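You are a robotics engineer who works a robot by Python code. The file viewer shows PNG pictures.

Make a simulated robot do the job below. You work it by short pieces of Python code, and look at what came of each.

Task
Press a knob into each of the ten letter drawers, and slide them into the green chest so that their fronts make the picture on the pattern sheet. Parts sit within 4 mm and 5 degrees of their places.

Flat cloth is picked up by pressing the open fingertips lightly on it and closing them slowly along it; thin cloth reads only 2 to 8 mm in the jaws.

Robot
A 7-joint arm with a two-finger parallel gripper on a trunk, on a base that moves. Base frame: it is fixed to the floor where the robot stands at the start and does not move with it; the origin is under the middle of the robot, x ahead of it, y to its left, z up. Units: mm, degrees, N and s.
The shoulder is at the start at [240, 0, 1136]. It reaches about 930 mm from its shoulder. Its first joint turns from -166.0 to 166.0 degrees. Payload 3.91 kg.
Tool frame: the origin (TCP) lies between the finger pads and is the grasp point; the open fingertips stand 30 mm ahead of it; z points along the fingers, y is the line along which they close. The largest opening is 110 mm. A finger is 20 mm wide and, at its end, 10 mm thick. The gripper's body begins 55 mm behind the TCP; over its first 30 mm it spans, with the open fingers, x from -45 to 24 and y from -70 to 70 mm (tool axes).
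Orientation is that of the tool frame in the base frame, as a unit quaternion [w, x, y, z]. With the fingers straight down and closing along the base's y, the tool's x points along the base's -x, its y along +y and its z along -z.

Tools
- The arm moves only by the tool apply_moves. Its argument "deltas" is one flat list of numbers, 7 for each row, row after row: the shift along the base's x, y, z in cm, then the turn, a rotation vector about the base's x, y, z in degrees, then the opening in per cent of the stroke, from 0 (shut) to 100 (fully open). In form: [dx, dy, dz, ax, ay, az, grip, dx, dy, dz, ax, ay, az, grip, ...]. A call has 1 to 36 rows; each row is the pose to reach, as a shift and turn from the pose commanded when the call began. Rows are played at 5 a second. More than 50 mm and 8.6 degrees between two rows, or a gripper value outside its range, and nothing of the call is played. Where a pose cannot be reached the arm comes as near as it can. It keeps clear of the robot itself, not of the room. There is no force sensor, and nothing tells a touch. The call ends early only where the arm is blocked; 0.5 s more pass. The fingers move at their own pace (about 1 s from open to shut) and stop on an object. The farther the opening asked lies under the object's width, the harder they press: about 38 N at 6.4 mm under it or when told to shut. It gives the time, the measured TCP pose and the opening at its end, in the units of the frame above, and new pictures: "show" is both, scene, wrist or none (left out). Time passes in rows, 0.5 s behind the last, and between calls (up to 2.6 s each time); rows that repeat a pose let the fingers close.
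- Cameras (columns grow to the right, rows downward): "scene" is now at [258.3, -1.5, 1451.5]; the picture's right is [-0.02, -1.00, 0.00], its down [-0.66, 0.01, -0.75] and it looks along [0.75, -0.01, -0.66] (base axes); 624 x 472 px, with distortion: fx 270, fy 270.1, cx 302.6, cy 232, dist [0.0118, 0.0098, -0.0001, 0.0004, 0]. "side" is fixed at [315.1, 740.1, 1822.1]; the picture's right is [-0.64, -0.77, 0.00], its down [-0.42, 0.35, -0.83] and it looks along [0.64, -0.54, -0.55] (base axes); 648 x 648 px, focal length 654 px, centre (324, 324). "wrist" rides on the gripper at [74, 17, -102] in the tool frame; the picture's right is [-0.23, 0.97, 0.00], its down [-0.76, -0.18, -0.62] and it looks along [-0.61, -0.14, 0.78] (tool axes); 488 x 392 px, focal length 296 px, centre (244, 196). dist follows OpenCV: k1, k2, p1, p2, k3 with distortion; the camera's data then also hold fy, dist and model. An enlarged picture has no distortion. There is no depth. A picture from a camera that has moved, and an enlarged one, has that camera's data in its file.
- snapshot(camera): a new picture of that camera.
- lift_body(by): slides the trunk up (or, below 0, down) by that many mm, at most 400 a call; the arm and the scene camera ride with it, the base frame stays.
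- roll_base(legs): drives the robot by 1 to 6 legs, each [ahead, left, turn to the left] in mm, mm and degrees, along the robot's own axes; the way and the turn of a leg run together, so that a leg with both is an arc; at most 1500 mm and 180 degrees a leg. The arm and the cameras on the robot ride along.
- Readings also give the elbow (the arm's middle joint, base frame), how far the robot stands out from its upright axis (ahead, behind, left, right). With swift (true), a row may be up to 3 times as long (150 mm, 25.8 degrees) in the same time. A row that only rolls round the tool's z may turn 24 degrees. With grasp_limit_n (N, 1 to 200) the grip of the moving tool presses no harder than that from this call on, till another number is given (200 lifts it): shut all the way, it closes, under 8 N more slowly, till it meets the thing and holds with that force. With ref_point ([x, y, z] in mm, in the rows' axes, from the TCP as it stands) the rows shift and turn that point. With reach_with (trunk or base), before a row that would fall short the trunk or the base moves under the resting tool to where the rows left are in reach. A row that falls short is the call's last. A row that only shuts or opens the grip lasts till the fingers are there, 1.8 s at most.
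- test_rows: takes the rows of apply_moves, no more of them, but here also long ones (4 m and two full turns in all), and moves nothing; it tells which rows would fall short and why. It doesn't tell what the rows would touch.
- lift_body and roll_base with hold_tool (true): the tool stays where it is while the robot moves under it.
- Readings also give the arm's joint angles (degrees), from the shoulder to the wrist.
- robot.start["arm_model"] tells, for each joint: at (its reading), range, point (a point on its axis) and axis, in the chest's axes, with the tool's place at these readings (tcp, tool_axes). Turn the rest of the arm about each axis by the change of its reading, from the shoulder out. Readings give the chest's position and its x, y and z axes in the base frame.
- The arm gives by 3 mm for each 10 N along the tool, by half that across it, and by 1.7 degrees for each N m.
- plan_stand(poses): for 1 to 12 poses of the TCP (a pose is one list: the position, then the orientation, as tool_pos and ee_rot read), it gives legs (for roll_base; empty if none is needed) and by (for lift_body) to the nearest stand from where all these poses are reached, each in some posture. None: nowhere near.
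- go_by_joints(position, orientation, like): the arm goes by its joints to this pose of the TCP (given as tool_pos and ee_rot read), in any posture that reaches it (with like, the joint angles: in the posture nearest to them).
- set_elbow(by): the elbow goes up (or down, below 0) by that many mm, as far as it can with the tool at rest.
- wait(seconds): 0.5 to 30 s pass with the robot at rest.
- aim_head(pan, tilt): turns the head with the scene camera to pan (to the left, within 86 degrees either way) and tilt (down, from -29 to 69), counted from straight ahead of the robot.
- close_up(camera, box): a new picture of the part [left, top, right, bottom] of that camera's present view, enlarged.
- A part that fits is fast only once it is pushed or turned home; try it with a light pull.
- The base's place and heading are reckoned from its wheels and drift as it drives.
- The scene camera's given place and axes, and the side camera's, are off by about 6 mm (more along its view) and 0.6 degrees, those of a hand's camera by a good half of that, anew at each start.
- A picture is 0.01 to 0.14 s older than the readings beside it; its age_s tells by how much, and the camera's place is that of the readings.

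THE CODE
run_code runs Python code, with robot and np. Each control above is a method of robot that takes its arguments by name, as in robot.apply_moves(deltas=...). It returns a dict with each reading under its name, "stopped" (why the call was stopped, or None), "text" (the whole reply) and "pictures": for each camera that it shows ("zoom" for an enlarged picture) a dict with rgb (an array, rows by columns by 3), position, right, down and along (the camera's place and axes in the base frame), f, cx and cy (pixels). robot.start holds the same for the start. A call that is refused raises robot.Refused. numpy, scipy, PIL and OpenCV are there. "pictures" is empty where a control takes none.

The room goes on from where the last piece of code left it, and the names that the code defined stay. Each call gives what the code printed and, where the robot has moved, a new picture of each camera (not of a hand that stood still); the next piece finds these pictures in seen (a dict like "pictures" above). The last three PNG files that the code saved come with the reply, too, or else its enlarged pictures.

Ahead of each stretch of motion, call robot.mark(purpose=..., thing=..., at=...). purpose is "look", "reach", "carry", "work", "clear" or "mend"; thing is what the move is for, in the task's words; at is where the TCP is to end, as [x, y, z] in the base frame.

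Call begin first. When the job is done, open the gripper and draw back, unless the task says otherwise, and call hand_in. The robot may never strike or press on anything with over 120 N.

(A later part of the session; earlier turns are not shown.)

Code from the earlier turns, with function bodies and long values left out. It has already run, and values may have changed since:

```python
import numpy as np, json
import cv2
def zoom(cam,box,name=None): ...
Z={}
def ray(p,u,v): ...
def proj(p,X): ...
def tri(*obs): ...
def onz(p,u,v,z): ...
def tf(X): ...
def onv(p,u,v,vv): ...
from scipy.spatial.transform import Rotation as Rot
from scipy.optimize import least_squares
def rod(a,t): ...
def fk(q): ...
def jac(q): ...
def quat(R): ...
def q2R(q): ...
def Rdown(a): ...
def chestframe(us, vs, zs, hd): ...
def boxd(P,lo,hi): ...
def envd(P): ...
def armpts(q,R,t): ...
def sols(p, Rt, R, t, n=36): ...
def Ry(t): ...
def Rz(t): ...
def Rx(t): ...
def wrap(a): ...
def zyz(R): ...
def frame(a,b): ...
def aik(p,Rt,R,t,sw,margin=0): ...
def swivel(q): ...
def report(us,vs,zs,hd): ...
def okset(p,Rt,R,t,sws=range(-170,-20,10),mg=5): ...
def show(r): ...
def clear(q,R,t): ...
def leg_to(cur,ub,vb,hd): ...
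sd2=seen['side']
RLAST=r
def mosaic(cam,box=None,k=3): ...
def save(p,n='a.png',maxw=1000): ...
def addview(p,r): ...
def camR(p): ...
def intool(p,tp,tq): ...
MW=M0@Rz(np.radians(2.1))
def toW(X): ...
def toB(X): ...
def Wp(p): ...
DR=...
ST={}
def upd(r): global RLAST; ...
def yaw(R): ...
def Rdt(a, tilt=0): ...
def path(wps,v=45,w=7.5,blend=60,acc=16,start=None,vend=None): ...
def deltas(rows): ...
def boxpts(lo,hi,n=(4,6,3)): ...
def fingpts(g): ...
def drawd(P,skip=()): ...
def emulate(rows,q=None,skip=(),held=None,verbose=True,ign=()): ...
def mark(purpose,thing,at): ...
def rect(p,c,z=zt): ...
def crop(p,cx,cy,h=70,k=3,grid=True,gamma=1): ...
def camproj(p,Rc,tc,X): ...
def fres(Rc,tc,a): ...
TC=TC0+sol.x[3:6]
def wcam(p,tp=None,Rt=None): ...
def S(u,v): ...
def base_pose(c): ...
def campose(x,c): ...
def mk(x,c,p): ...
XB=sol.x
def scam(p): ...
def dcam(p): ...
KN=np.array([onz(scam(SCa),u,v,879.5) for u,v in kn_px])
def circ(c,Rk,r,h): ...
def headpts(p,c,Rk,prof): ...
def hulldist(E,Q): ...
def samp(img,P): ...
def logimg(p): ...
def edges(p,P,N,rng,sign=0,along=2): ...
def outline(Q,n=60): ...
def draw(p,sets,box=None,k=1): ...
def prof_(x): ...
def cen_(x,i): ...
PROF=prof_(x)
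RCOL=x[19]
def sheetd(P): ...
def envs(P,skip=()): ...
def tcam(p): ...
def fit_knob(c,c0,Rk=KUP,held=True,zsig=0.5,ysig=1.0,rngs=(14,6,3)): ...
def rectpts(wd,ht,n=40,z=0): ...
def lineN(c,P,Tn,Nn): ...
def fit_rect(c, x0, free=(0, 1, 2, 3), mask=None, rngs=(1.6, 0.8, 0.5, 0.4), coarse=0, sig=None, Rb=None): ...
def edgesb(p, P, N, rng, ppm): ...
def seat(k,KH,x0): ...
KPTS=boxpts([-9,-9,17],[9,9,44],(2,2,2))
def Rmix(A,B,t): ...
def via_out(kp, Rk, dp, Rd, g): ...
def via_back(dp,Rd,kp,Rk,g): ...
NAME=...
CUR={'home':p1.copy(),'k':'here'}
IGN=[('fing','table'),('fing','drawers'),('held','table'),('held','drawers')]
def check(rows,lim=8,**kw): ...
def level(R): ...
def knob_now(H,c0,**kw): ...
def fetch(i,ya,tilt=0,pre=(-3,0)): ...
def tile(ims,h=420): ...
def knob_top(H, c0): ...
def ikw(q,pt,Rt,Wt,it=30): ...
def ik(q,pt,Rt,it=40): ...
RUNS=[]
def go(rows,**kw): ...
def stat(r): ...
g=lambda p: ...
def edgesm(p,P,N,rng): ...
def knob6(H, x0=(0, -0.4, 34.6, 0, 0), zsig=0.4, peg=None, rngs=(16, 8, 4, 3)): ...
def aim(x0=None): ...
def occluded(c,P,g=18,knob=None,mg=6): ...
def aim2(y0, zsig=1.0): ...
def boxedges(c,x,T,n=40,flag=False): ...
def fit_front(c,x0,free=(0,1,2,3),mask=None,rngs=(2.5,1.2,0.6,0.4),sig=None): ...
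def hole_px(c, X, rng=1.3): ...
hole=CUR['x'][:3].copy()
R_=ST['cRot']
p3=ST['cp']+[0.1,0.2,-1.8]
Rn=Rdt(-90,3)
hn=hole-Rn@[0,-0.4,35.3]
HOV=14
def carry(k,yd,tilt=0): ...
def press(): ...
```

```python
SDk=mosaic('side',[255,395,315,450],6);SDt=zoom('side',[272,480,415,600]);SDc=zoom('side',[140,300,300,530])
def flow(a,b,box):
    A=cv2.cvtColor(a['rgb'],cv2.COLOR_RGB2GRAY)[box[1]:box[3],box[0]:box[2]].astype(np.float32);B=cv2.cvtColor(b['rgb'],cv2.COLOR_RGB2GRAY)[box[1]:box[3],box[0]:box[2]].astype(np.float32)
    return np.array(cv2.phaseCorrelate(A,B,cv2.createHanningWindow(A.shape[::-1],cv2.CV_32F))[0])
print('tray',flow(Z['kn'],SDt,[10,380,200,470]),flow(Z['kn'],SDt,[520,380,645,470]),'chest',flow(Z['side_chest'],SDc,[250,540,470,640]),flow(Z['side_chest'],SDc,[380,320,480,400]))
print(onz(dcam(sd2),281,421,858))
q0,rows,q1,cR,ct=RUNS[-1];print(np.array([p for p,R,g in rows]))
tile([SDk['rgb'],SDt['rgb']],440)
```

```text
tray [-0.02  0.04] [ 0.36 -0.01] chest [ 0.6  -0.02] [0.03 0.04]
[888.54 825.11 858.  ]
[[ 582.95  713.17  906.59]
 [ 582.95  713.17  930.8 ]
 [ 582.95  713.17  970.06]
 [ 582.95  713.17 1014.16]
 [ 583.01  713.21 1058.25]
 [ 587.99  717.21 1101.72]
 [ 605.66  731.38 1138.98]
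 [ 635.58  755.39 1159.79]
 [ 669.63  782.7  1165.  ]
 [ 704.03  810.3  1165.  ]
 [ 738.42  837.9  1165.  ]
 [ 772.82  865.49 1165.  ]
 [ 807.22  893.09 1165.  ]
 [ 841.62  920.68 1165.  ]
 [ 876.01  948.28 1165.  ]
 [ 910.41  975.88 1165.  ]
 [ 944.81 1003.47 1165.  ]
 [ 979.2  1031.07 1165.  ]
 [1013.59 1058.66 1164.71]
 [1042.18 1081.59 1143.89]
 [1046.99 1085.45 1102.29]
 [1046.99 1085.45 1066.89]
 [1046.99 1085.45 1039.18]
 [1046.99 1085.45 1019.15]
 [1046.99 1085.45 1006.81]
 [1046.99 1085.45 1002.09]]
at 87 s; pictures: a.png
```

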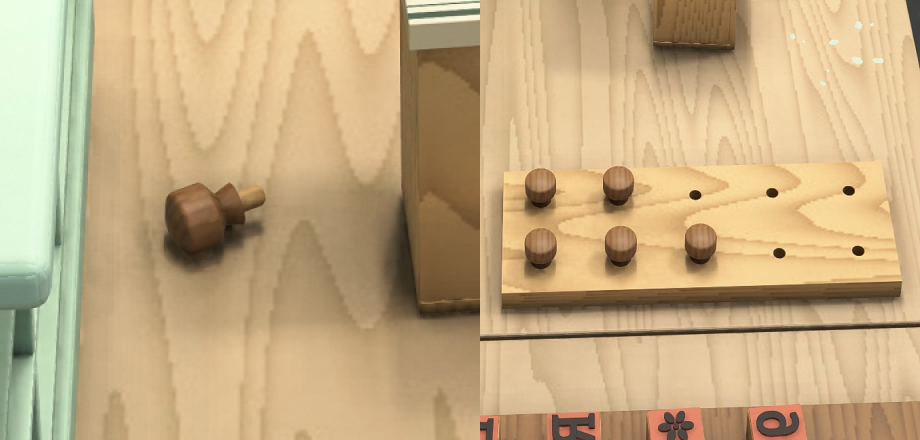

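```python
def via_out(kp,Rk,dp,Rd,g):
    if dp[1]<800: return [(np.r_[kp[:2],1045],Rk,g,70),(np.r_[dp[:2],1050],Rd,g,40),(dp,Rd,g)]
    o=10 if kp[1]>740 else 0;a=np.r_[kp[0]-o,kp[1]-o,1178];b=np.r_[dp[:2],1178 if dp[0]<1100 else 1095]
    w=[(a,Rk,g,110 if kp[1]<740 else 70)]
    if dp[0]>=1100: w.append((np.array([1010,max(880,dp[1]-110),1182]),Rmix(Rk,Rd,0.75),g,140))
    return w+[(b,Rd,g,50),(dp,Rd,g)]
OFFS=np.array([0.4,1.4,-0.1])
def fetch(i,ya,tilt=0,pre=(-3,0),release=True):
    h,R=CUR['home'],ST['cRot'];Rk=Rdt(ya,tilt);kp=KN[i]+[0,0,4.3+0.18*tilt]-30*Rk[:,2]-OFFS
    if release:
        mark('clear','let go of the knob in the '+NAME[CUR['k']],h)
        upd(robot.apply_moves(deltas=deltas([(h+[0,0,z],R,0) for z in pre]+[(h,R,34)])));ST['cp'],ST['cg']=h.copy(),34
    rows=path(via_back(ST['cp'],R,kp,Rk,34),vend=7);check(rows,ign=IGN)
    mark('reach','next knob on the tray',kp);r=go(rows)
    H=addview(mosaic('wrist',[195,110,290,200],4),r);L=level(Rk);want=L.T@(KN[i]-kp-OFFS)+[0,-0.4,0]
    x,e,sets=knob_now(H,want,held=False,zsig=0.3,ysig=3,rngs=(24,10,4));print(' knob vs wanted',x-want,'res',round(e,2))
    CUR.update(i=i,kp=kp,dk=L@np.r_[(x-want)[:2],0],KH=np.r_[want[:2],x[2]],img=draw(H,sets));assert e<0.8 and np.linalg.norm(x-want)<4
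def held(y0):
    Hk=addview(mosaic('wrist',[200,120,280,200],4.7),RLAST);y,e,s_=knob6(Hk,y0,zsig=1.0);print(' held',y,round(e,2),'jaw',RLAST['grip_width']);return y,e,draw(Hk,s_)
def grab(tilt=0,F=18):
    Rk=ST['cRot'];dk=CUR['dk']*[0.5,0.5,0]+0.5*(CUR['dk']@Rk[:,1])*Rk[:,1];kp=ST['cp']+(dk if np.linalg.norm(dk)>0.3 else 0)
    mark('reach','next knob on the tray',kp)
    go([(kp,Rk,26),(kp,Rk,0)],grasp_limit_n=F)
    y0=np.r_[Rk.T@level(Rk)@CUR['KH'],tilt,0];ya,e,ia=held(y0)
    mark('carry','knob out of the tray',kp+[0,0,13])
    go([(kp+[0,0,z],Rk,0) for z in (1.5,4.5,8.5,13)])
    y,e,ib=held(ya);CUR.update(y=y,ia=ia,ib=ib,KH=level(Rk).T@Rk@y[:3],kp=kp)
    assert 14<ST['g']<19 and e<0.8 and abs(y[0]-y0[0])<2.5 and abs(y[2]-y0[2])<2.2 and abs(y[3]-tilt)<8,'hold is off'
def carry(k,yd,tilt=0):
    Rk=ST['cRot'];kp=ST['cp'];ln=CUR['y'][3];Rd=Rdt(yd,ln if abs(ln-tilt)>2.5 else tilt);dp=DR[k][0]+[0,0,HOV]-Rd@CUR['y'][:3]
    rows=path(via_out(kp,Rk,dp,Rd,0),acc=12,vend=8);check([(p,R,15) for p,R,g in rows],ign=IGN,held=KPTS)
    mark('carry','knob to the '+NAME[k],dp);r=go(rows);CUR['k']=k;assert ST['g']>14,'knob lost'
    aim(CUR['y'])
DR['ie'][0][:2]=[1046.3,1085.8]
fetch(2,-130,release=False);grab();tile([CUR['img'],CUR['ia'],CUR['ib']],360)
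```

```text
plan 28 rows, end sw -85 {}
t 92.7 p [540.7  714.53 896.3 ] err [-0.28  0.17 -0.5 ] [-0.25 -0.07  0.22] g 37.3 q [-73  85  93  75 -86 -86  71] sw -91 elbow z 1126 trunk 8.0  
 knob vs wanted [ 1.08 -0.12 -0.07] res 0.23
t 94.6 p [540.18 713.54 895.8 ] err [-0.55 -0.32 -1.  ] [-0.25 -0.07  0.33] g 16.6 q [-73  85  93  74 -86 -86  71] sw -91 elbow z 1126 trunk 8.0  
 held [-0.15 -0.49 33.24  0.35 -0.29] 0.2 jaw 16.6
t 95.8 p [541.18 715.24 910.9 ] err [0.46 1.37 1.1 ] [-0.16  0.01  0.33] g 16.6 q [-73  86  92  75 -87 -88  71] sw -91 elbow z 1135 trunk 8.0  
 held [-0.2  -0.54 33.39  0.71 -0.38] 0.22 jaw 16.6
at 96 s; pictures: scene, wrist, side, a.png
```

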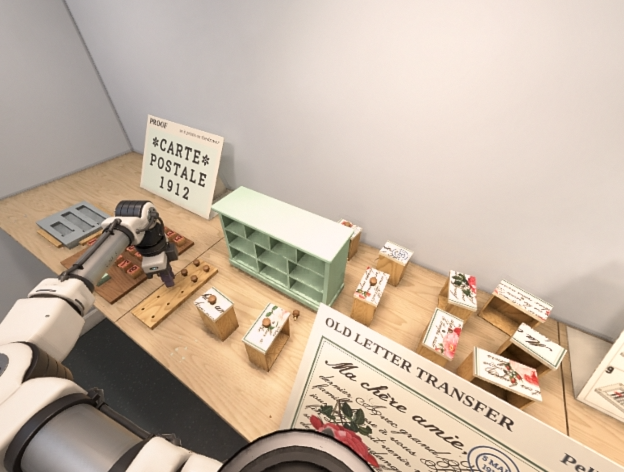

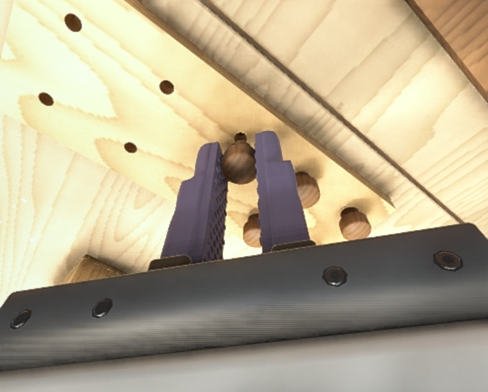

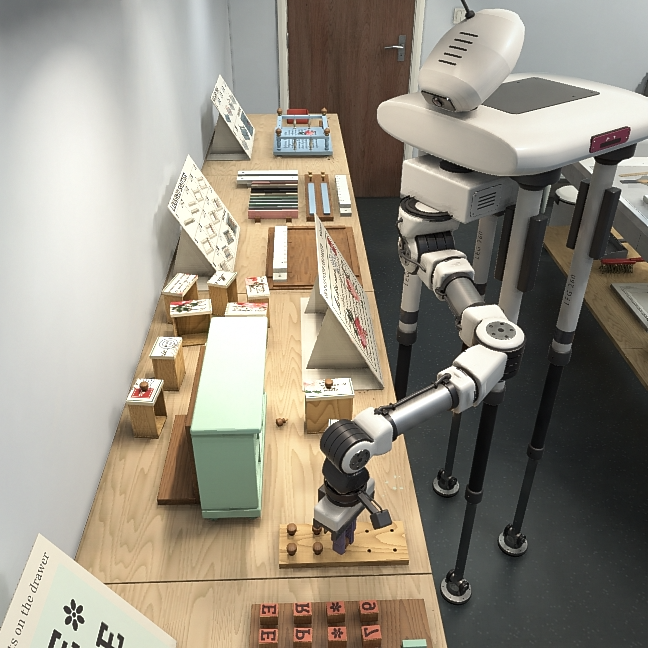

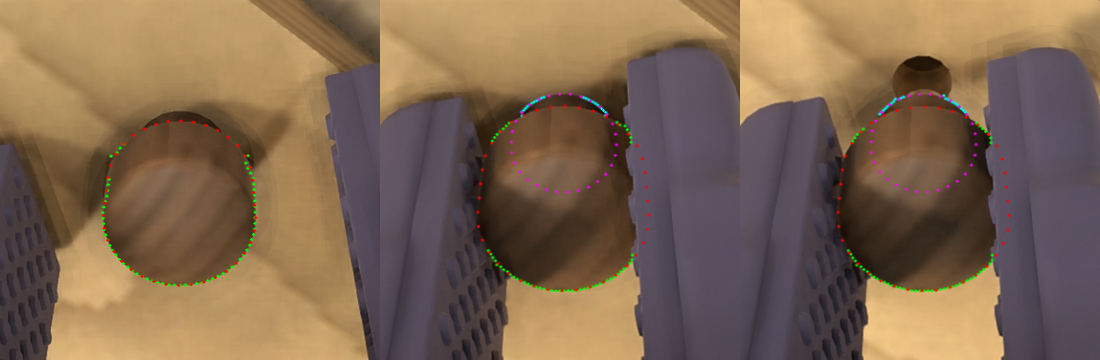

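```python
carry('temps',-90);r=robot.wait(seconds=0.6);stat(r);aim(CUR['y']);tile([CUR['img2'],CUR['img4']],440)
```

```text
plan 28 rows, end sw -75 {}
t 101.8 p [1201.01  909.71 1000.3 ] err [ 0.16  0.09 -0.48] [-0.31 -0.1   0.07] g 16.9 q [ -14  103   91  118 -101  -83  -70] sw -79 elbow z 1239 trunk 8.0  
 knob in tool [-0.25 -0.49 33.16  0.27  0.  ] 0.32 lean off 0.3 front [1201.08  910.02  952.91   -3.59] res 0.013 [19 24 14 40] shift [ -0.26   0.14 -14.71]
t 102.4 p [1201.03  909.85 1000.3 ] err [ 0.18  0.23 -0.48] [-0.31 -0.1   0.07] g 16.9 q [ -14  103   91  118 -101  -83  -70] sw -79 elbow z 1239 trunk 8.0  
 knob in tool [-0.21 -0.48 33.08  0.18 -0.04] 0.28 lean off 0.2 front [1200.98  909.89  953.28   -3.61] res 0.012 [18 23 14 40] shift [ -0.35   0.05 -14.43]
at 102 s; pictures: scene, wrist, side, a.png
```

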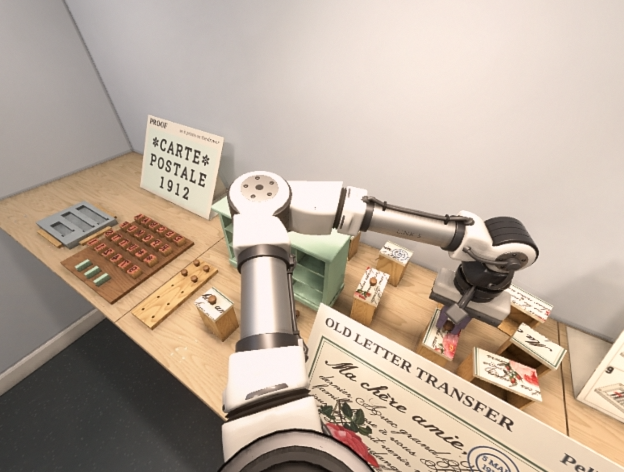

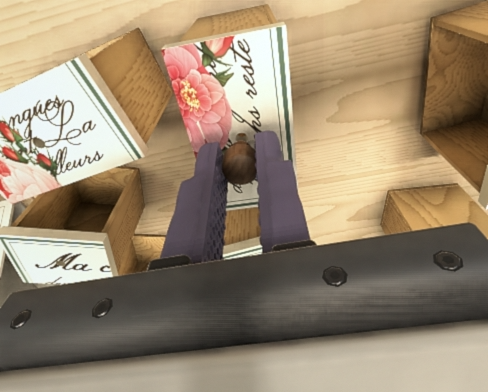

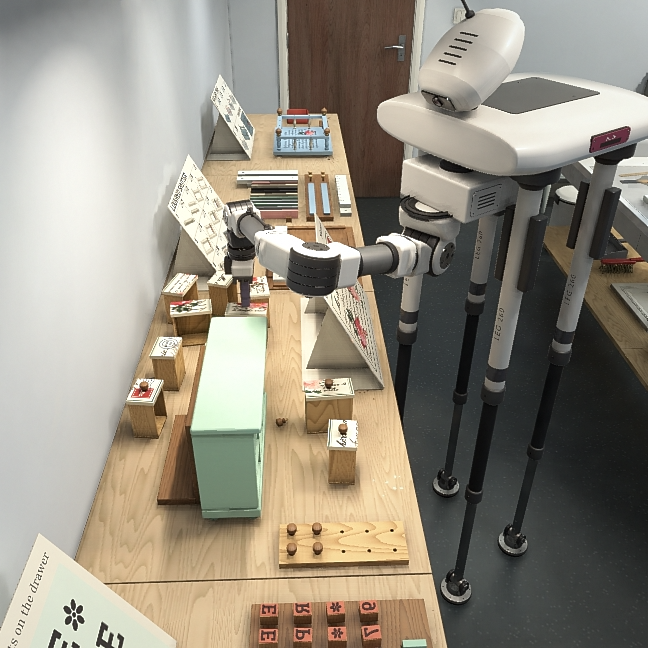

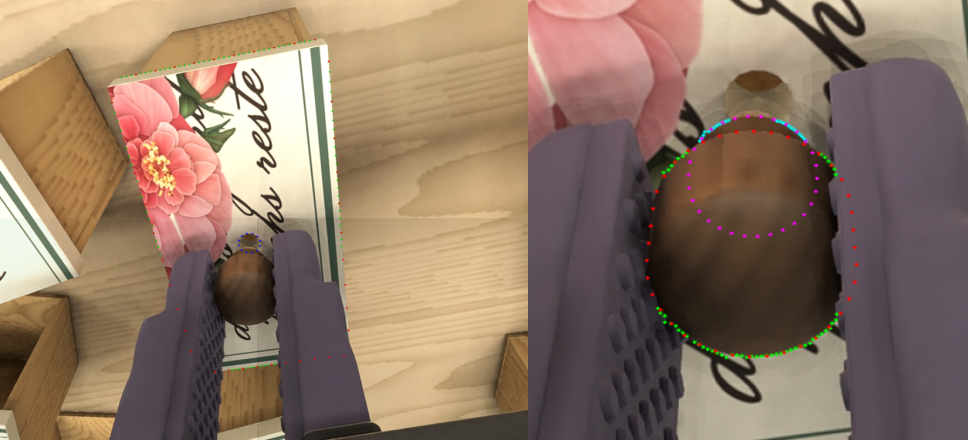

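```python
def press():
    h,R,k=CUR['home'],ST['cRot'],CUR['k'];assert CUR['ok']
    mark('work','press the knob into the '+NAME[k],h)
    r=go([(h+[0,0,z],R,0) for z in (16,11,8,5.5,3.5) if z<ST['cp'][2]-h[2]-1.5])
    aim2(CUR['y']);d=CUR['home']-ST['cp'];assert d[2]>-5.3 and np.linalg.norm(d[:2])<1.3,'peg may not be in'
    h=ST['cp']+d*[0.6,0.6,1];h[2]=(h[2]+ST['cp'][2]-3.5)/2;CUR['home']=h
    r=go([(h+[0,0,z],R,0) for z in (2,0,-2.5,-5,-7.3)],grasp_limit_n=200)
    H=addview(mosaic('wrist',[100,0,400,260],3),r);Hk=addview(mosaic('wrist',[200,120,280,200],4.7),r)
    y,e1,s1=knob6(Hk,CUR['y'],zsig=1.0)
    c=wcam(H,h,R);x,e,sets,cnt=fit_front(c,CUR['x'],mask=lambda a:occluded(H,a,knob=y[:3]),rngs=(2.5,1.2,0.6,0.4))
    d=R.T@(x[:3]-h);print(' SEAT front in tool',d,'knob',y,'yaw',round(x[3],1),'res',round(e,3),cnt)
    rd=(y[:3]-TC)/np.linalg.norm(y[:3]-TC);off=np.linalg.norm(np.cross(d-y[:3],rd))
    CUR['img3']=draw(H,sets);CUR['img5']=draw(Hk,s1);CUR['seated']=off<0.7 and abs(d[2]-y[2])<2 and ST['p'][2]-h[2]<1.8 and d[2]>30.8
    DR[k][0]=np.r_[CUR['x'][:2],DR[k][0][2]];DR[k][1]=x[3];print(' off the ray',round(off,2),'seated',CUR['seated'])
press();tile([CUR['img3'],CUR['img5']],360)
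```

```text
t 103.4 p [1200.63  910.42  989.5 ] err [ 0.13  0.74 -0.36] [-0.31 -0.1   0.07] g 16.9 q [ -14  102   92  119 -100  -83  -70] sw -79 elbow z 1233 trunk 8.0  
 knob [-0.07 -0.45 32.86  0.25  0.03] 0.48 front [1201.31  909.6   952.37   -3.56] 0.014 [20 21 13 40] shift [ 0.36 -0.15 -4.62]
t 104.6 p [1201.1   910.27  985.8 ] err [0.39 0.68 7.3 ] [ 0.05 -0.15 -0.09] g 16.4 q [-14 102  92 119 -99 -82 -70] sw -79 elbow z 1231 trunk 8.0  
 SEAT front in tool [ 0.13 -0.39 32.97] knob [-0.15 -0.45 32.91 -0.11 -0.13] yaw -3.7 res 0.025 [20 20 13 40]
 off the ray 0.28 seated True
at 105 s; pictures: scene, wrist, side, a.png
```

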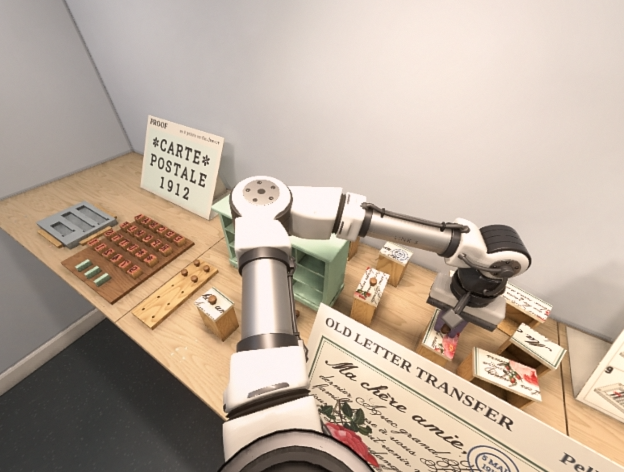

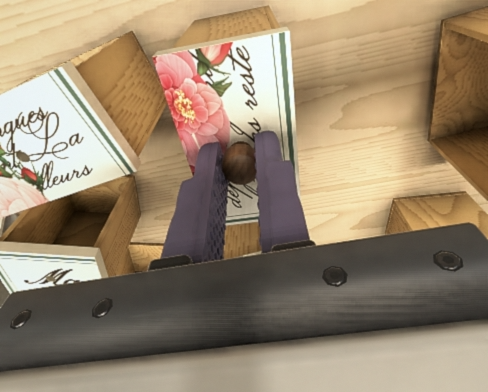

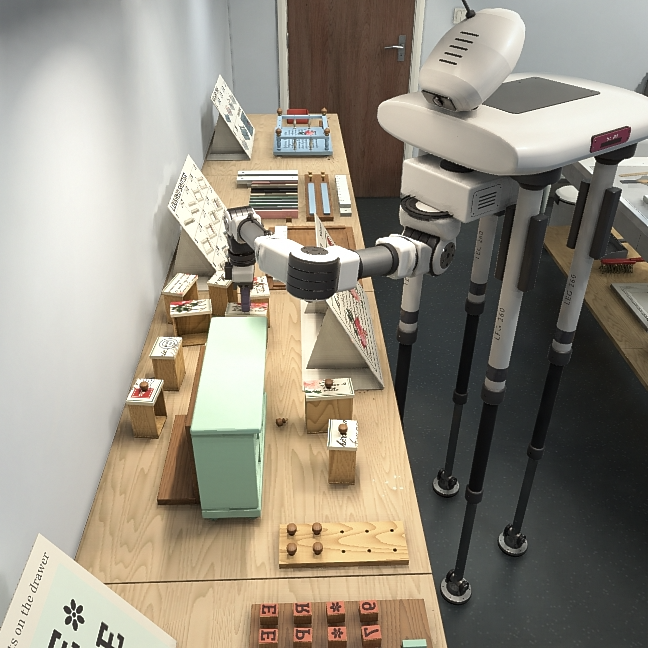

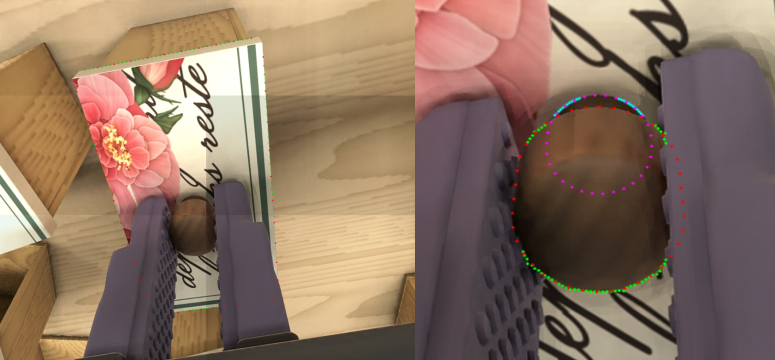

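```python
OFFS=np.array([0.4,1.4,-0.7])
def cycle(i,k,ya=-130,yd=-90,tilt=0):
    fetch(i,ya,tilt);grab(tilt);carry(k,yd,tilt)
    if CUR['ok'] and np.linalg.norm((CUR['home']-ST['cp'])[:2])<3.5:
        a=CUR['img2'];press();tile([a,CUR['img3'],CUR['img5']],340)
    else: print('NOT PRESSED');tile([CUR['img2'],CUR['img4']],440)
cycle(6,'fam')
```

```text
plan 28 rows, end sw -93 {}
t 111.8 p [582.73 760.34 897.2 ] err [-0.45  1.03 -0.2 ] [0.01 0.16 0.1 ] g 37.3 q [-70  84  93  80 -85 -86  63] sw -92 elbow z 1128 trunk 8.0  
 knob vs wanted [ 0.92 -0.43  0.11] res 0.19
t 113.7 p [583.58 759.84 896.5 ] err [ 0.36  1.16 -0.9 ] [-0.08  0.08  0.22] g 16.4 q [-70  84  93  81 -85 -86  63] sw -92 elbow z 1126 trunk 8.0  
 held [ 0.46 -0.25 33.8   0.01  0.74] 0.23 jaw 16.4
t 114.8 p [583.77 759.24 909.7 ] err [ 0.55  0.56 -0.7 ] [-0.08  0.08  0.22] g 16.4 q [-70  85  92  81 -86 -88  62] sw -92 elbow z 1132 trunk 8.0  
 held [ 0.56 -0.26 33.65 -0.04  0.48] 0.22 jaw 16.4
 plan 28 rows, end sw -80 {}
t 120.9 p [1217.37 1052.24 1000.8 ] err [-0.05  1.95 -0.25] [-0.05 -0.1  -0.09] g 16.7 q [   1  101   95   87 -101  -86  -53] sw -79 elbow z 1223 trunk 8.0  
 knob in tool [ 0.85 -0.11 33.03 -0.01  0.56] 0.37 lean off -0.0 front [1217.69 1049.44  953.05  188.09] res 0.018 [29 13 40  6] shift [  0.16  -0.01 -14.96]
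t 122.0 p [1217.75 1050.67  988.7 ] err [ 0.17  0.38 -0.89] [-0.05 -0.1  -0.09] g 16.7 q [   0  100   95   87 -100  -85  -54] sw -80 elbow z 1217 trunk 8.0  
 knob [ 0.94 -0.16 32.95  0.26  0.35] 0.27 front [1217.76 1049.19  952.26  188.06] 0.016 [26 15 40  5] shift [ 0.02 -0.16 -4.38]
t 123.2 p [1217.   1050.87  986.6 ] err [-0.6   0.68  8.25] [ 0.15 -0.21  0.32] g 16.0 q [  1  99  95  88 -99 -85 -54] sw -80 elbow z 1215 trunk 8.0  
 SEAT front in tool [ 0.74 -0.24 33.77] knob [ 0.74 -0.29 33.23  0.19  0.26] yaw 187.5 res 0.02 [23 17 40  6]
 off the ray 0.28 seated True
at 123 s; pictures: scene, wrist, side, a.png
```

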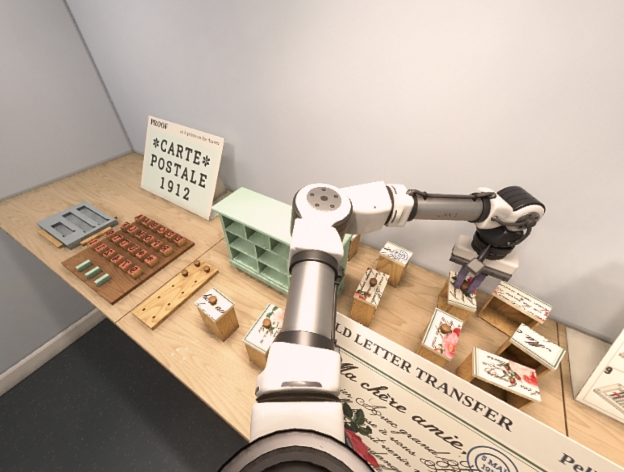

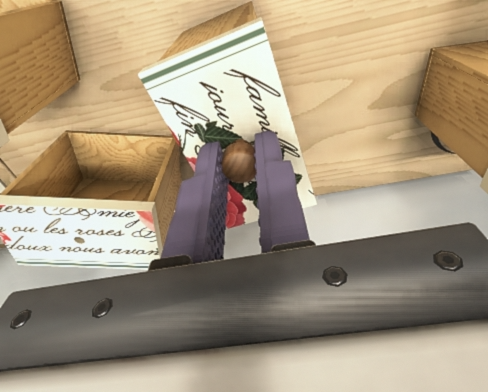

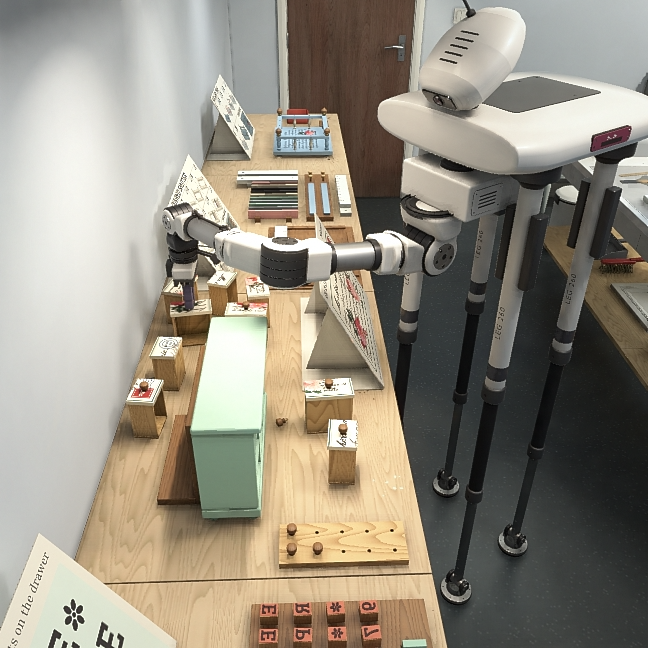

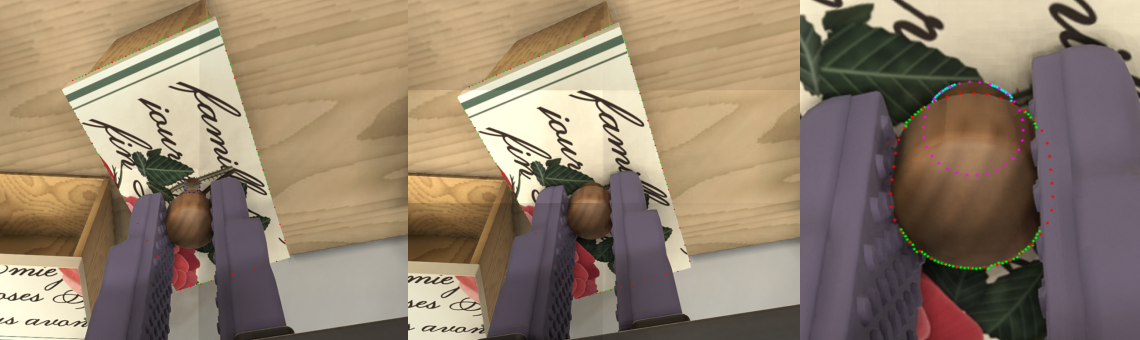

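```python
assert CUR['seated'];cycle(1,'fleurs')
```

```text
plan 30 rows, end sw -92 {}
t 130.8 p [541.49 761.58 897.4 ] err [0.36 1.65 0.  ] [-0.32  0.01  0.1 ] g 37.3 q [-66  85  92  69 -85 -87  70] sw -92 elbow z 1126 trunk 8.0  
 knob vs wanted [ 0.36 -1.13  0.12] res 0.16
t 133.3 p [541.36 759.53 897.  ] err [-0.52  0.46 -0.4 ] [-0.32  0.01  0.1 ] g 16.5 q [-66  85  92  70 -85 -87  70] sw -92 elbow z 1129 trunk 8.0  
 held [ 0.39 -0.35 34.08 -0.25  0.09] 0.15 jaw 16.5
t 134.5 p [541.8  760.45 909.9 ] err [-0.07  1.38 -0.5 ] [-0.32  0.01  0.1 ] g 16.5 q [-66  85  91  70 -86 -88  70] sw -92 elbow z 1131 trunk 8.0  
 held [ 0.33 -0.4  34.31  0.24  0.13] 0.21 jaw 16.5
 plan 30 rows, end sw -74 {}
t 140.8 p [1311.95  888.08 1001.5 ] err [ 0.78  1.05 -0.25] [0.   0.   0.02] g 16.5 q [   2  101   90  115 -100  -85  -84] sw -80 elbow z 1227 trunk 8.0  
 knob in tool [ 0.23 -0.39 34.22 -0.02  0.13] 0.41 lean off -0.0 front [1311.91  886.84  952.28  -82.66] res 0.021 [40  7 16 40] shift [  0.35   0.03 -15.26]
t 142.0 p [1311.44  888.45  990.8 ] err [-0.08  1.39  0.81] [0.   0.   0.02] g 16.5 q [  2 100  91 115 -99 -85 -84] sw -81 elbow z 1223 trunk 8.0  
 knob [ 0.42 -0.4  33.98  0.16 -0.11] 0.28 front [1311.78  886.82  952.57  -82.61] 0.021 [40  8 15 40] shift [-0.14  0.17 -3.45]
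t 143.3 p [1313.26  887.79  985.4 ] err [1.82 0.62 6.18] [ 0.26 -0.    0.07] g 16.4 q [  2 100  92 115 -98 -84 -84] sw -81 elbow z 1222 trunk 8.0  
 SEAT front in tool [ 0.66 -0.27 33.63] knob [ 0.41 -0.39 33.7   0.44 -0.08] yaw -82.7 res 0.019 [40  8 15 40]
 off the ray 0.21 seated True
at 143 s; pictures: scene, wrist, side, a.png
```

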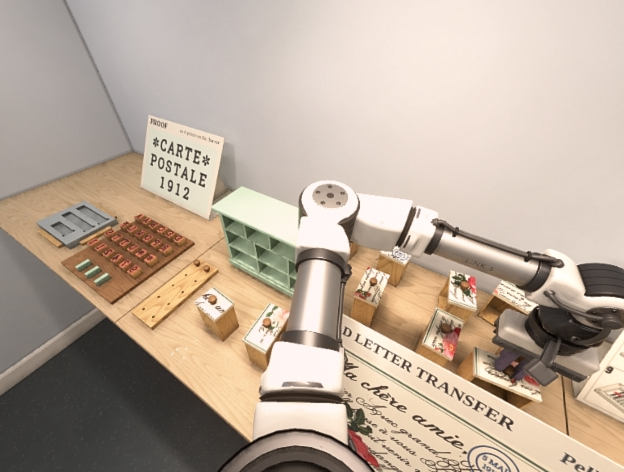

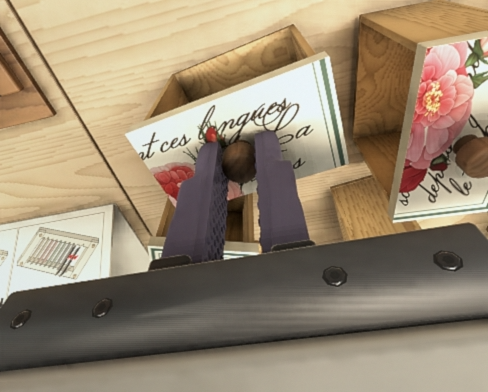

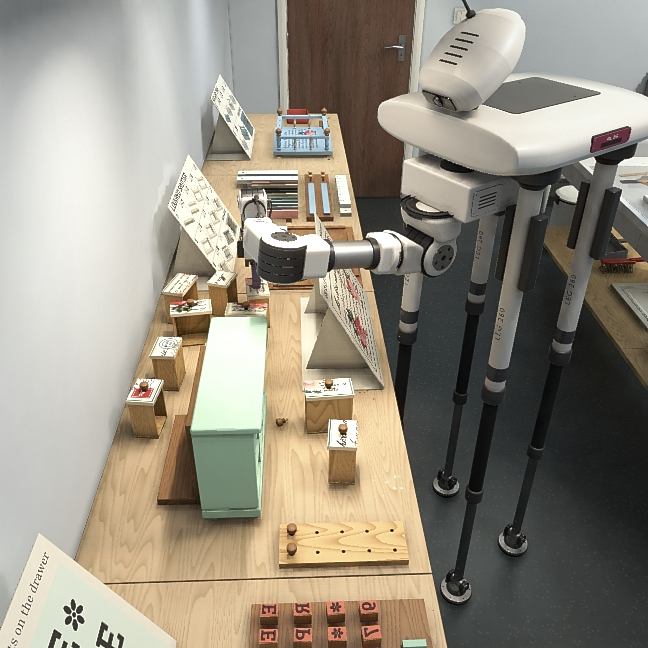

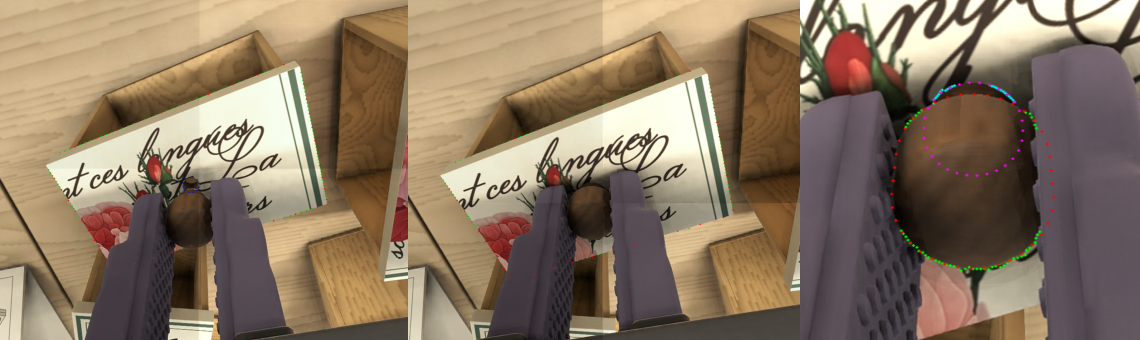

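```python
assert CUR['seated'];cycle(0,'Ma',ya=-138,yd=-100)
```

```text
plan 30 rows, end sw -95 {}
t 150.8 p [542.89 805.88 895.8 ] err [ 1.61  0.37 -1.6 ] [-0.05  0.25 -0.06] g 37.2 q [-59  84  90  62 -84 -87  78] sw -94 elbow z 1124 trunk 8.0  
 knob vs wanted [ 0.92 -1.11 -0.02] res 0.19
t 152.5 p [542.17 805.   896.4 ] err [ 0.48  0.62 -1.  ] [-0.05  0.25 -0.06] g 16.4 q [-59  84  90  63 -84 -87  78] sw -94 elbow z 1123 trunk 8.0  
 held [ 0.6  -0.4  34.2  -0.2  -0.17] 0.16 jaw 16.4
t 153.8 p [541.58 804.95 910.1 ] err [-0.1   0.58 -0.3 ] [-0.05  0.25 -0.06] g 16.4 q [-60  84  89  63 -84 -88  78] sw -94 elbow z 1127 trunk 8.0  
 held [ 0.52 -0.45 34.48  0.34 -0.13] 0.17 jaw 16.4
 plan 31 rows, end sw -78 {('hand', 'louvre'): 26}
t 160.4 p [1362.    983.89 1001.  ] err [-0.44  1.27 -0.98] [-0.38 -0.17 -0.04] g 16.4 q [  15  101   94   91 -101  -86  -62] sw -80 elbow z 1224 trunk 8.0  
 knob in tool [ 0.59 -0.42 34.19  0.23 -0.13] 0.21 lean off 0.2 front [1363.37  982.82  952.93 -109.03] res 0.022 [38  1 32 34] shift [  0.61   0.85 -14.87]
t 161.5 p [1363.62  984.55  990.4 ] err [ 0.57  1.07 -0.21] [-0.32 -0.07 -0.04] g 16.4 q [  15  100   94   91 -100  -86  -62] sw -80 elbow z 1219 trunk 8.0  
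 knob [ 0.49 -0.41 34.4   0.55  0.05] 0.19 front [1363.45  982.67  952.74 -109.02] 0.024 [40  5 29 35] shift [ 0.07 -0.24 -3.47]
t 162.9 p [1364.    983.84  987.4 ] err [0.91 0.51 7.57] [-0.06 -0.1   0.07] g 16.4 q [  15  100   95   91 -100  -84  -62] sw -79 elbow z 1222 trunk 8.0  
 SEAT front in tool [ 0.76 -0.33 34.13] knob [ 0.39 -0.41 34.42  0.11  0.03] yaw -109.0 res 0.021 [40  5 29 33]
 off the ray 0.18 seated True
at 163 s; pictures: scene, wrist, side, a.png
```

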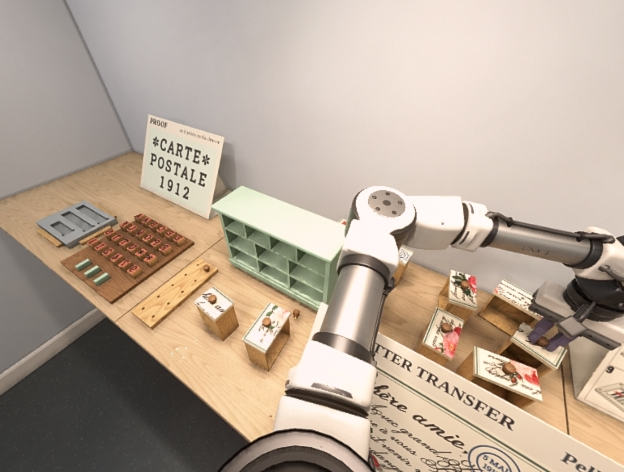

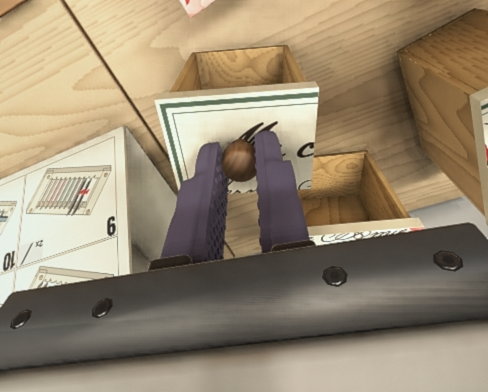

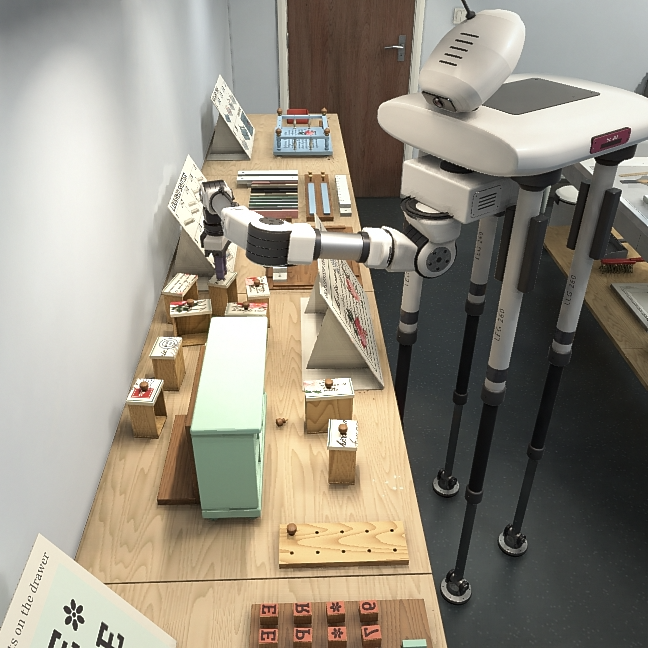

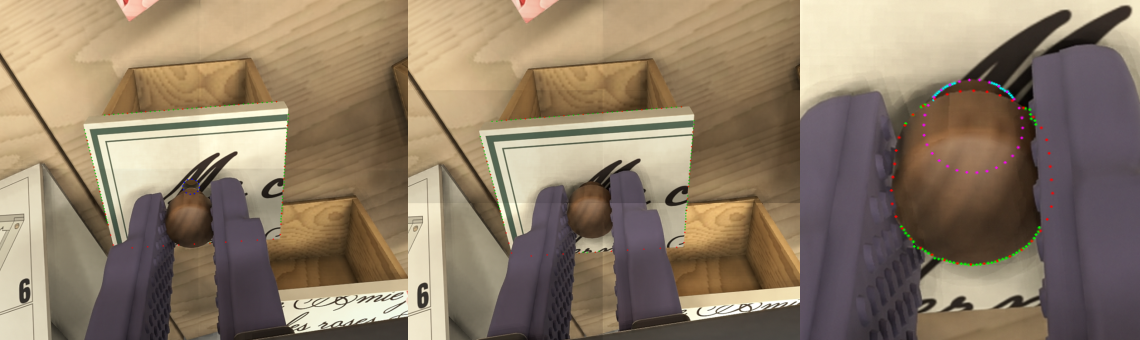

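```python
assert CUR['seated']
def fetch(i,ya,tilt=0,pre=(-3,0),release=True):
    h,R=CUR['home'],ST['cRot'];Rk=Rdt(ya,tilt);kp=KN[i]+[0,0,4.3+0.14*tilt]-30*Rk[:,2]-OFFS-0.13*tilt*Rdown(ya)[:,0]
    if release:
        mark('clear','let go of the knob in the '+NAME[CUR['k']],h)
        upd(robot.apply_moves(deltas=deltas([(h+[0,0,z],R,0) for z in pre]+[(h,R,34)])));ST['cp'],ST['cg']=h.copy(),34
    rows=path(via_back(ST['cp'],R,kp,Rk,34),vend=7);check(rows,ign=IGN)
    mark('reach','next knob on the tray',kp);r=go(rows)
    H=addview(mosaic('wrist',[195,110,290,200],4),r);L=level(Rk);want=L.T@(KN[i]-kp-OFFS)+[0,-0.4,0]
    x,e,sets=knob_now(H,want,held=False,zsig=0.3,ysig=3,rngs=(24,10,4));print(' knob vs wanted',x-want,'res',round(e,2))
    CUR.update(i=i,kp=kp,dk=L@np.r_[(x-want)[:2],0],KH=np.r_[want[:2],x[2]],img=draw(H,sets));assert e<0.8 and np.linalg.norm(x-want)<4
cycle(5,'roses',ya=-130,yd=-100,tilt=9)
```

```text
plan 31 rows, end sw -99 {('hand', 'chest'): 26, ('hand', 'louvre'): 25}
t 170.5 p [581.33 801.67 897.4 ] err [ 0.27 -0.52 -0.89] [-0.08 -0.11  0.27] g 37.2 q [-66  83  89  72 -92 -85  67] sw -95 elbow z 1112 trunk 8.0  
 knob vs wanted [ 0.56 -0.29  0.7 ] res 0.13
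t 172.4 p [581.28 801.76 897.4 ] err [ 0.17 -0.04 -0.89] [-0.08 -0.11  0.27] g 16.4 q [-66  83  89  72 -92 -85  67] sw -95 elbow z 1112 trunk 13.0  
 held [ 2.3  -0.52 34.52  9.38 -0.44] 0.28 jaw 16.4
t 173.5 p [581.9  801.22 910.6 ] err [ 0.79 -0.57 -0.69] [-0.16 -0.02  0.25] g 16.4 q [-66  84  88  73 -92 -86  66] sw -95 elbow z 1118 trunk 13.0  
 held [ 2.15 -0.55 34.74  9.5  -0.52] 0.22 jaw 16.4
 plan 30 rows, end sw -80 {('hand', 'chest'): 26}
t 180.0 p [1335.15 1088.83 1002.3 ] err [0.39 0.92 0.29] [ 0.05 -0.01  0.09] g 16.4 q [ 16  99  94  77 -93 -82 -50] sw -81 elbow z 1209 trunk 13.0  
 knob in tool [ 2.13 -0.56 34.67  9.23 -0.35] 0.24 lean off 0.2 front [1335.88 1091.82  952.5  -106.54] res 0.027 [40  5 30 29] shift [ -0.     0.74 -14.94]
t 181.0 p [1334.2  1089.14  990.2 ] err [-0.56  0.49 -0.37] [ 0.05 -0.01  0.09] g 16.4 q [ 16  98  95  77 -92 -82 -50] sw -81 elbow z 1203 trunk 13.0  
 knob [ 2.13 -0.57 34.75  9.69 -0.49] 0.24 front [1335.89 1091.55  952.81 -106.55] 0.024 [40  7 28 27] shift [-0.   -0.28 -3.11]
t 182.5 p [1334.76 1089.9   987.  ] err [0.   1.42 7.03] [ 0.31 -0.03 -0.01] g 16.1 q [ 16  98  96  77 -92 -80 -50] sw -81 elbow z 1207 trunk 13.0  
 SEAT front in tool [ 2.65 -0.37 34.21] knob [ 2.24 -0.43 34.38  9.78  0.24] yaw -106.5 res 0.038 [40 10 31 23]
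 off the ray 0.28 seated True
at 182 s; pictures: scene, wrist, side, a.png
```

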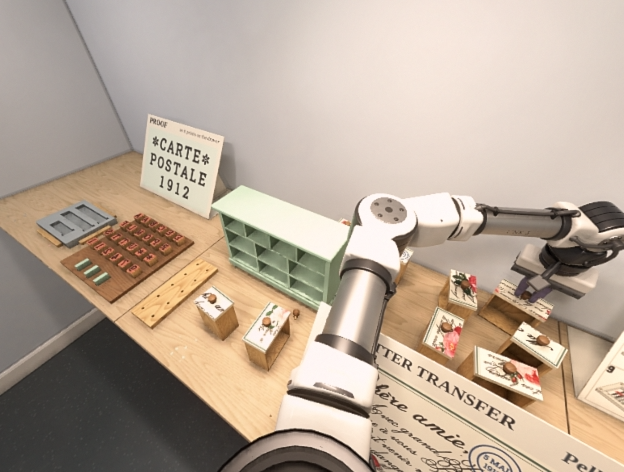

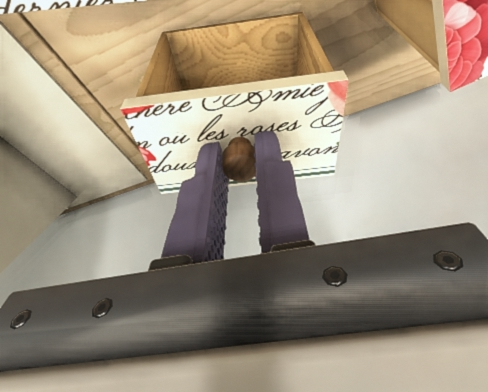

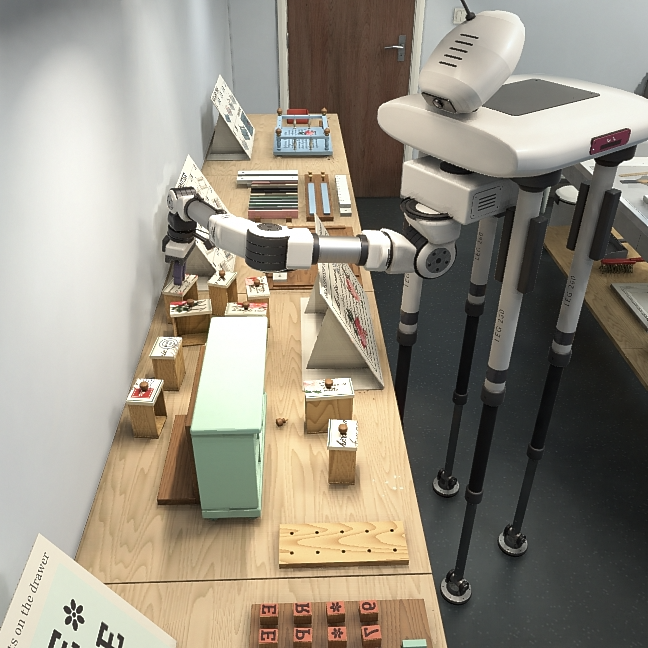

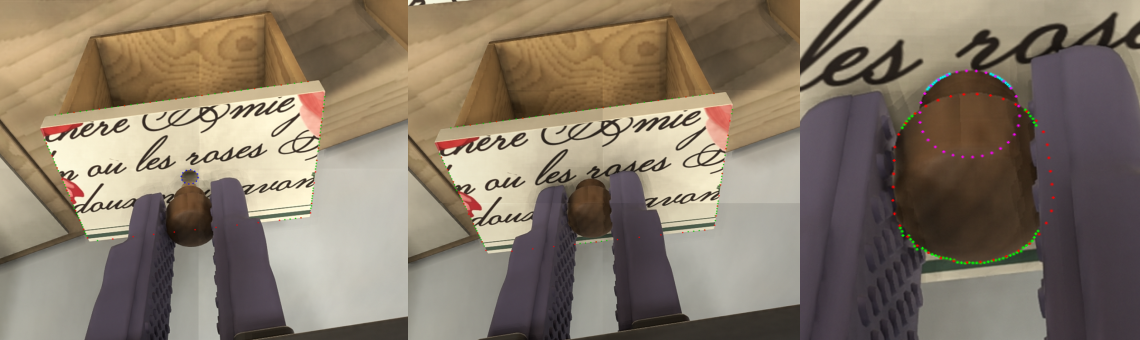

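```python
SDk=mosaic('side',[258,368,360,450],6);SCk=mosaic('scene',[235,285,320,365],6)
def scam2(p):
    d=XB[0:6];o=dict(p);R=Rot.from_rotvec(np.radians(d[:3])).as_matrix()@MW.T@camR(p);o['position']=toW(p['position'])+d[3:];o['right'],o['down'],o['along']=R.T;return o
for c in (dcam(SDk),scam2(SCk)): print(fit_front(c,[*DR['ecris'][0],3.5,101,57,8.3],free=(0,1,3))[:2],DR['ecris'][0])
print(RLAST['chest position'],ST['ct'])
save(np.hstack([crop(SDk,135,325,60,4),crop(SCk,368,180,60,4)]),'a.png');save(np.hstack([SDk['rgb'][:480],SCk['rgb']]),'b.png',1200)
```

```text
(array([880.97, 722.35, 953.4 ,   3.89, 101.  ,  57.  ,   8.3 ]), 0.06345670924357913) [881.58 721.91 953.4 ]
(array([882.01, 722.43, 953.4 ,   3.88, 101.  ,  57.  ,   8.3 ]), 0.05011471864139928) [881.58 721.91 953.4 ]
[1189.4, -392.1, 1156.5] [1166.31  408.2  1156.5 ]
at 182 s; pictures: a.png, b.png
```

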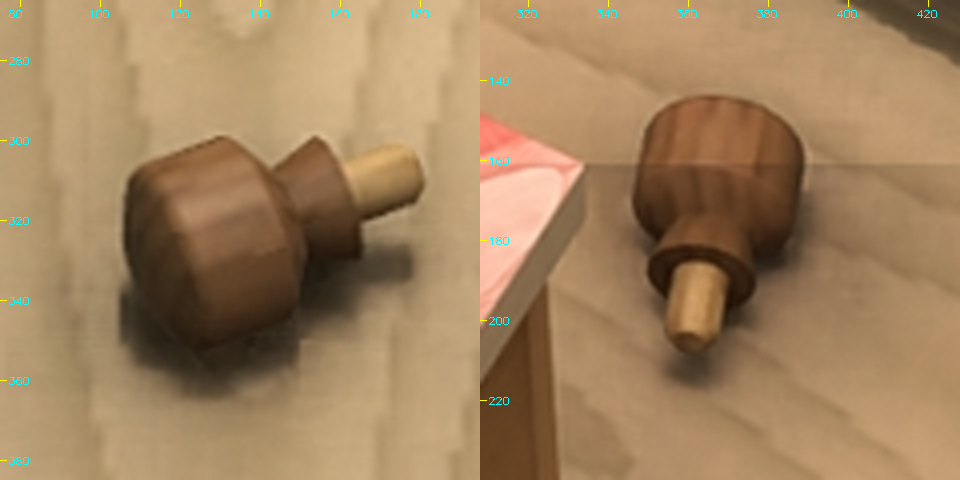

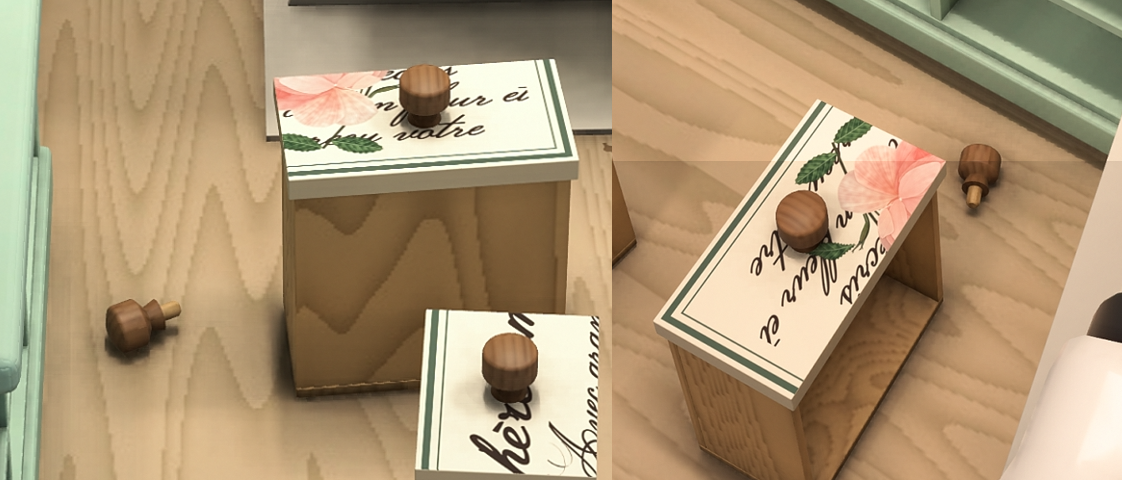

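```python
cs=[dcam(SDk),scam2(SCk)];cs[0]['position']=cs[0]['position']+[0.6,-0.4,0];cs[1]['position']=cs[1]['position']+[-0.4,-0.5,0]
print(tri((cs[0],178,308),(cs[1],361,204)),tri((cs[0],127,325),(cs[1],368,163)))
def axR(az,el):  # knob frame whose -z (peg) points to azimuth az, elevation el
    d=np.array([np.cos(np.radians(el))*np.cos(np.radians(az)),np.cos(np.radians(el))*np.sin(np.radians(az)),np.sin(np.radians(el))]);z=-d;y=np.cross([0,0,1.],z);y/=np.linalg.norm(y);return np.stack([np.cross(y,z),y,z],1)
def parts(L=9.5,rp=2.9): return [PROF,[(RCOL,0),(RCOL,0.7),(4.2,5)],[(rp,0),(rp,-L+1),(rp-1,-L)]]
def fit_lying(cs,x0,rngs=(5,3,2),fixL=False):
    x=np.array(x0,float)
    for rng in rngs:
        EE=[]
        for c in cs:
            Rk=axR(*x[3:5]);Qs=[headpts(c,x[:3],Rk,p) for p in parts(*x[5:7])]
            for j,Q in enumerate(Qs):
                P,N=outline(Q,60);ok=np.all([hulldist(P,Q2)>1.5 for i,Q2 in enumerate(Qs) if i!=j],0)
                if j==0: ok&=(N@(lambda v:v/np.linalg.norm(v))(proj(c,x[:3])[0]-proj(c,x[:3]+Rk[:,2])[0]))<0.3
                if j==1: continue
                E,g=edges(c,P[ok],N[ok],rng,along=1);EE.append((c,j,E[g>0.05]))
        f=lambda x:np.r_[np.concatenate([hulldist(E,headpts(c,x[:3],axR(*x[3:5]),parts(*x[5:7])[j])) for c,j,E in EE]),(x[5:7]-x0[5:7])*(30 if fixL else 0.5)]
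        s_=least_squares(f,x,loss='soft_l1',f_scale=0.5);x=s_.x
    return x,np.median(np.abs(s_.fun))
hc=tri((cs[0],127,325),(cs[1],368,163))[0];pt=tri((cs[0],178,308),(cs[1],361,204))[0];d=(pt-hc)/np.linalg.norm(pt-hc)
XL,e=fit_lying(cs,[*(hc+12.5*d),np.degrees(np.arctan2(d[1],d[0])),0,9.5,2.9]);print(XL,e,'head centre',XL[:3]+12.5*axR(*XL[3:5])[:,2])
ims=[draw(c,[(outline(headpts(c,XL[:3],axR(*XL[3:5]),p),30)[0],(0,255,0)) for p in parts(*XL[5:7])],b,k=4) for c,b in zip(cs,([85,275,195,385],[313,120,423,230]))]
save(np.hstack(ims),'a.png')
SCh=mosaic('scene',[205,183,355,318],6);save(SCh,'b.png')
```

```text
(array([892.23, 810.39, 859.71]), [0.2886971182699289, 0.28869711826997396]) (array([883.89, 828.75, 859.56]), [0.14189882730355208, 0.1418988273034142])
[889.23 817.59 858.26 -64.43  -1.76   9.21   2.  ] 0.40428769376600826 head centre [883.84 828.86 858.64]
at 182 s; pictures: a.png, b.png
```

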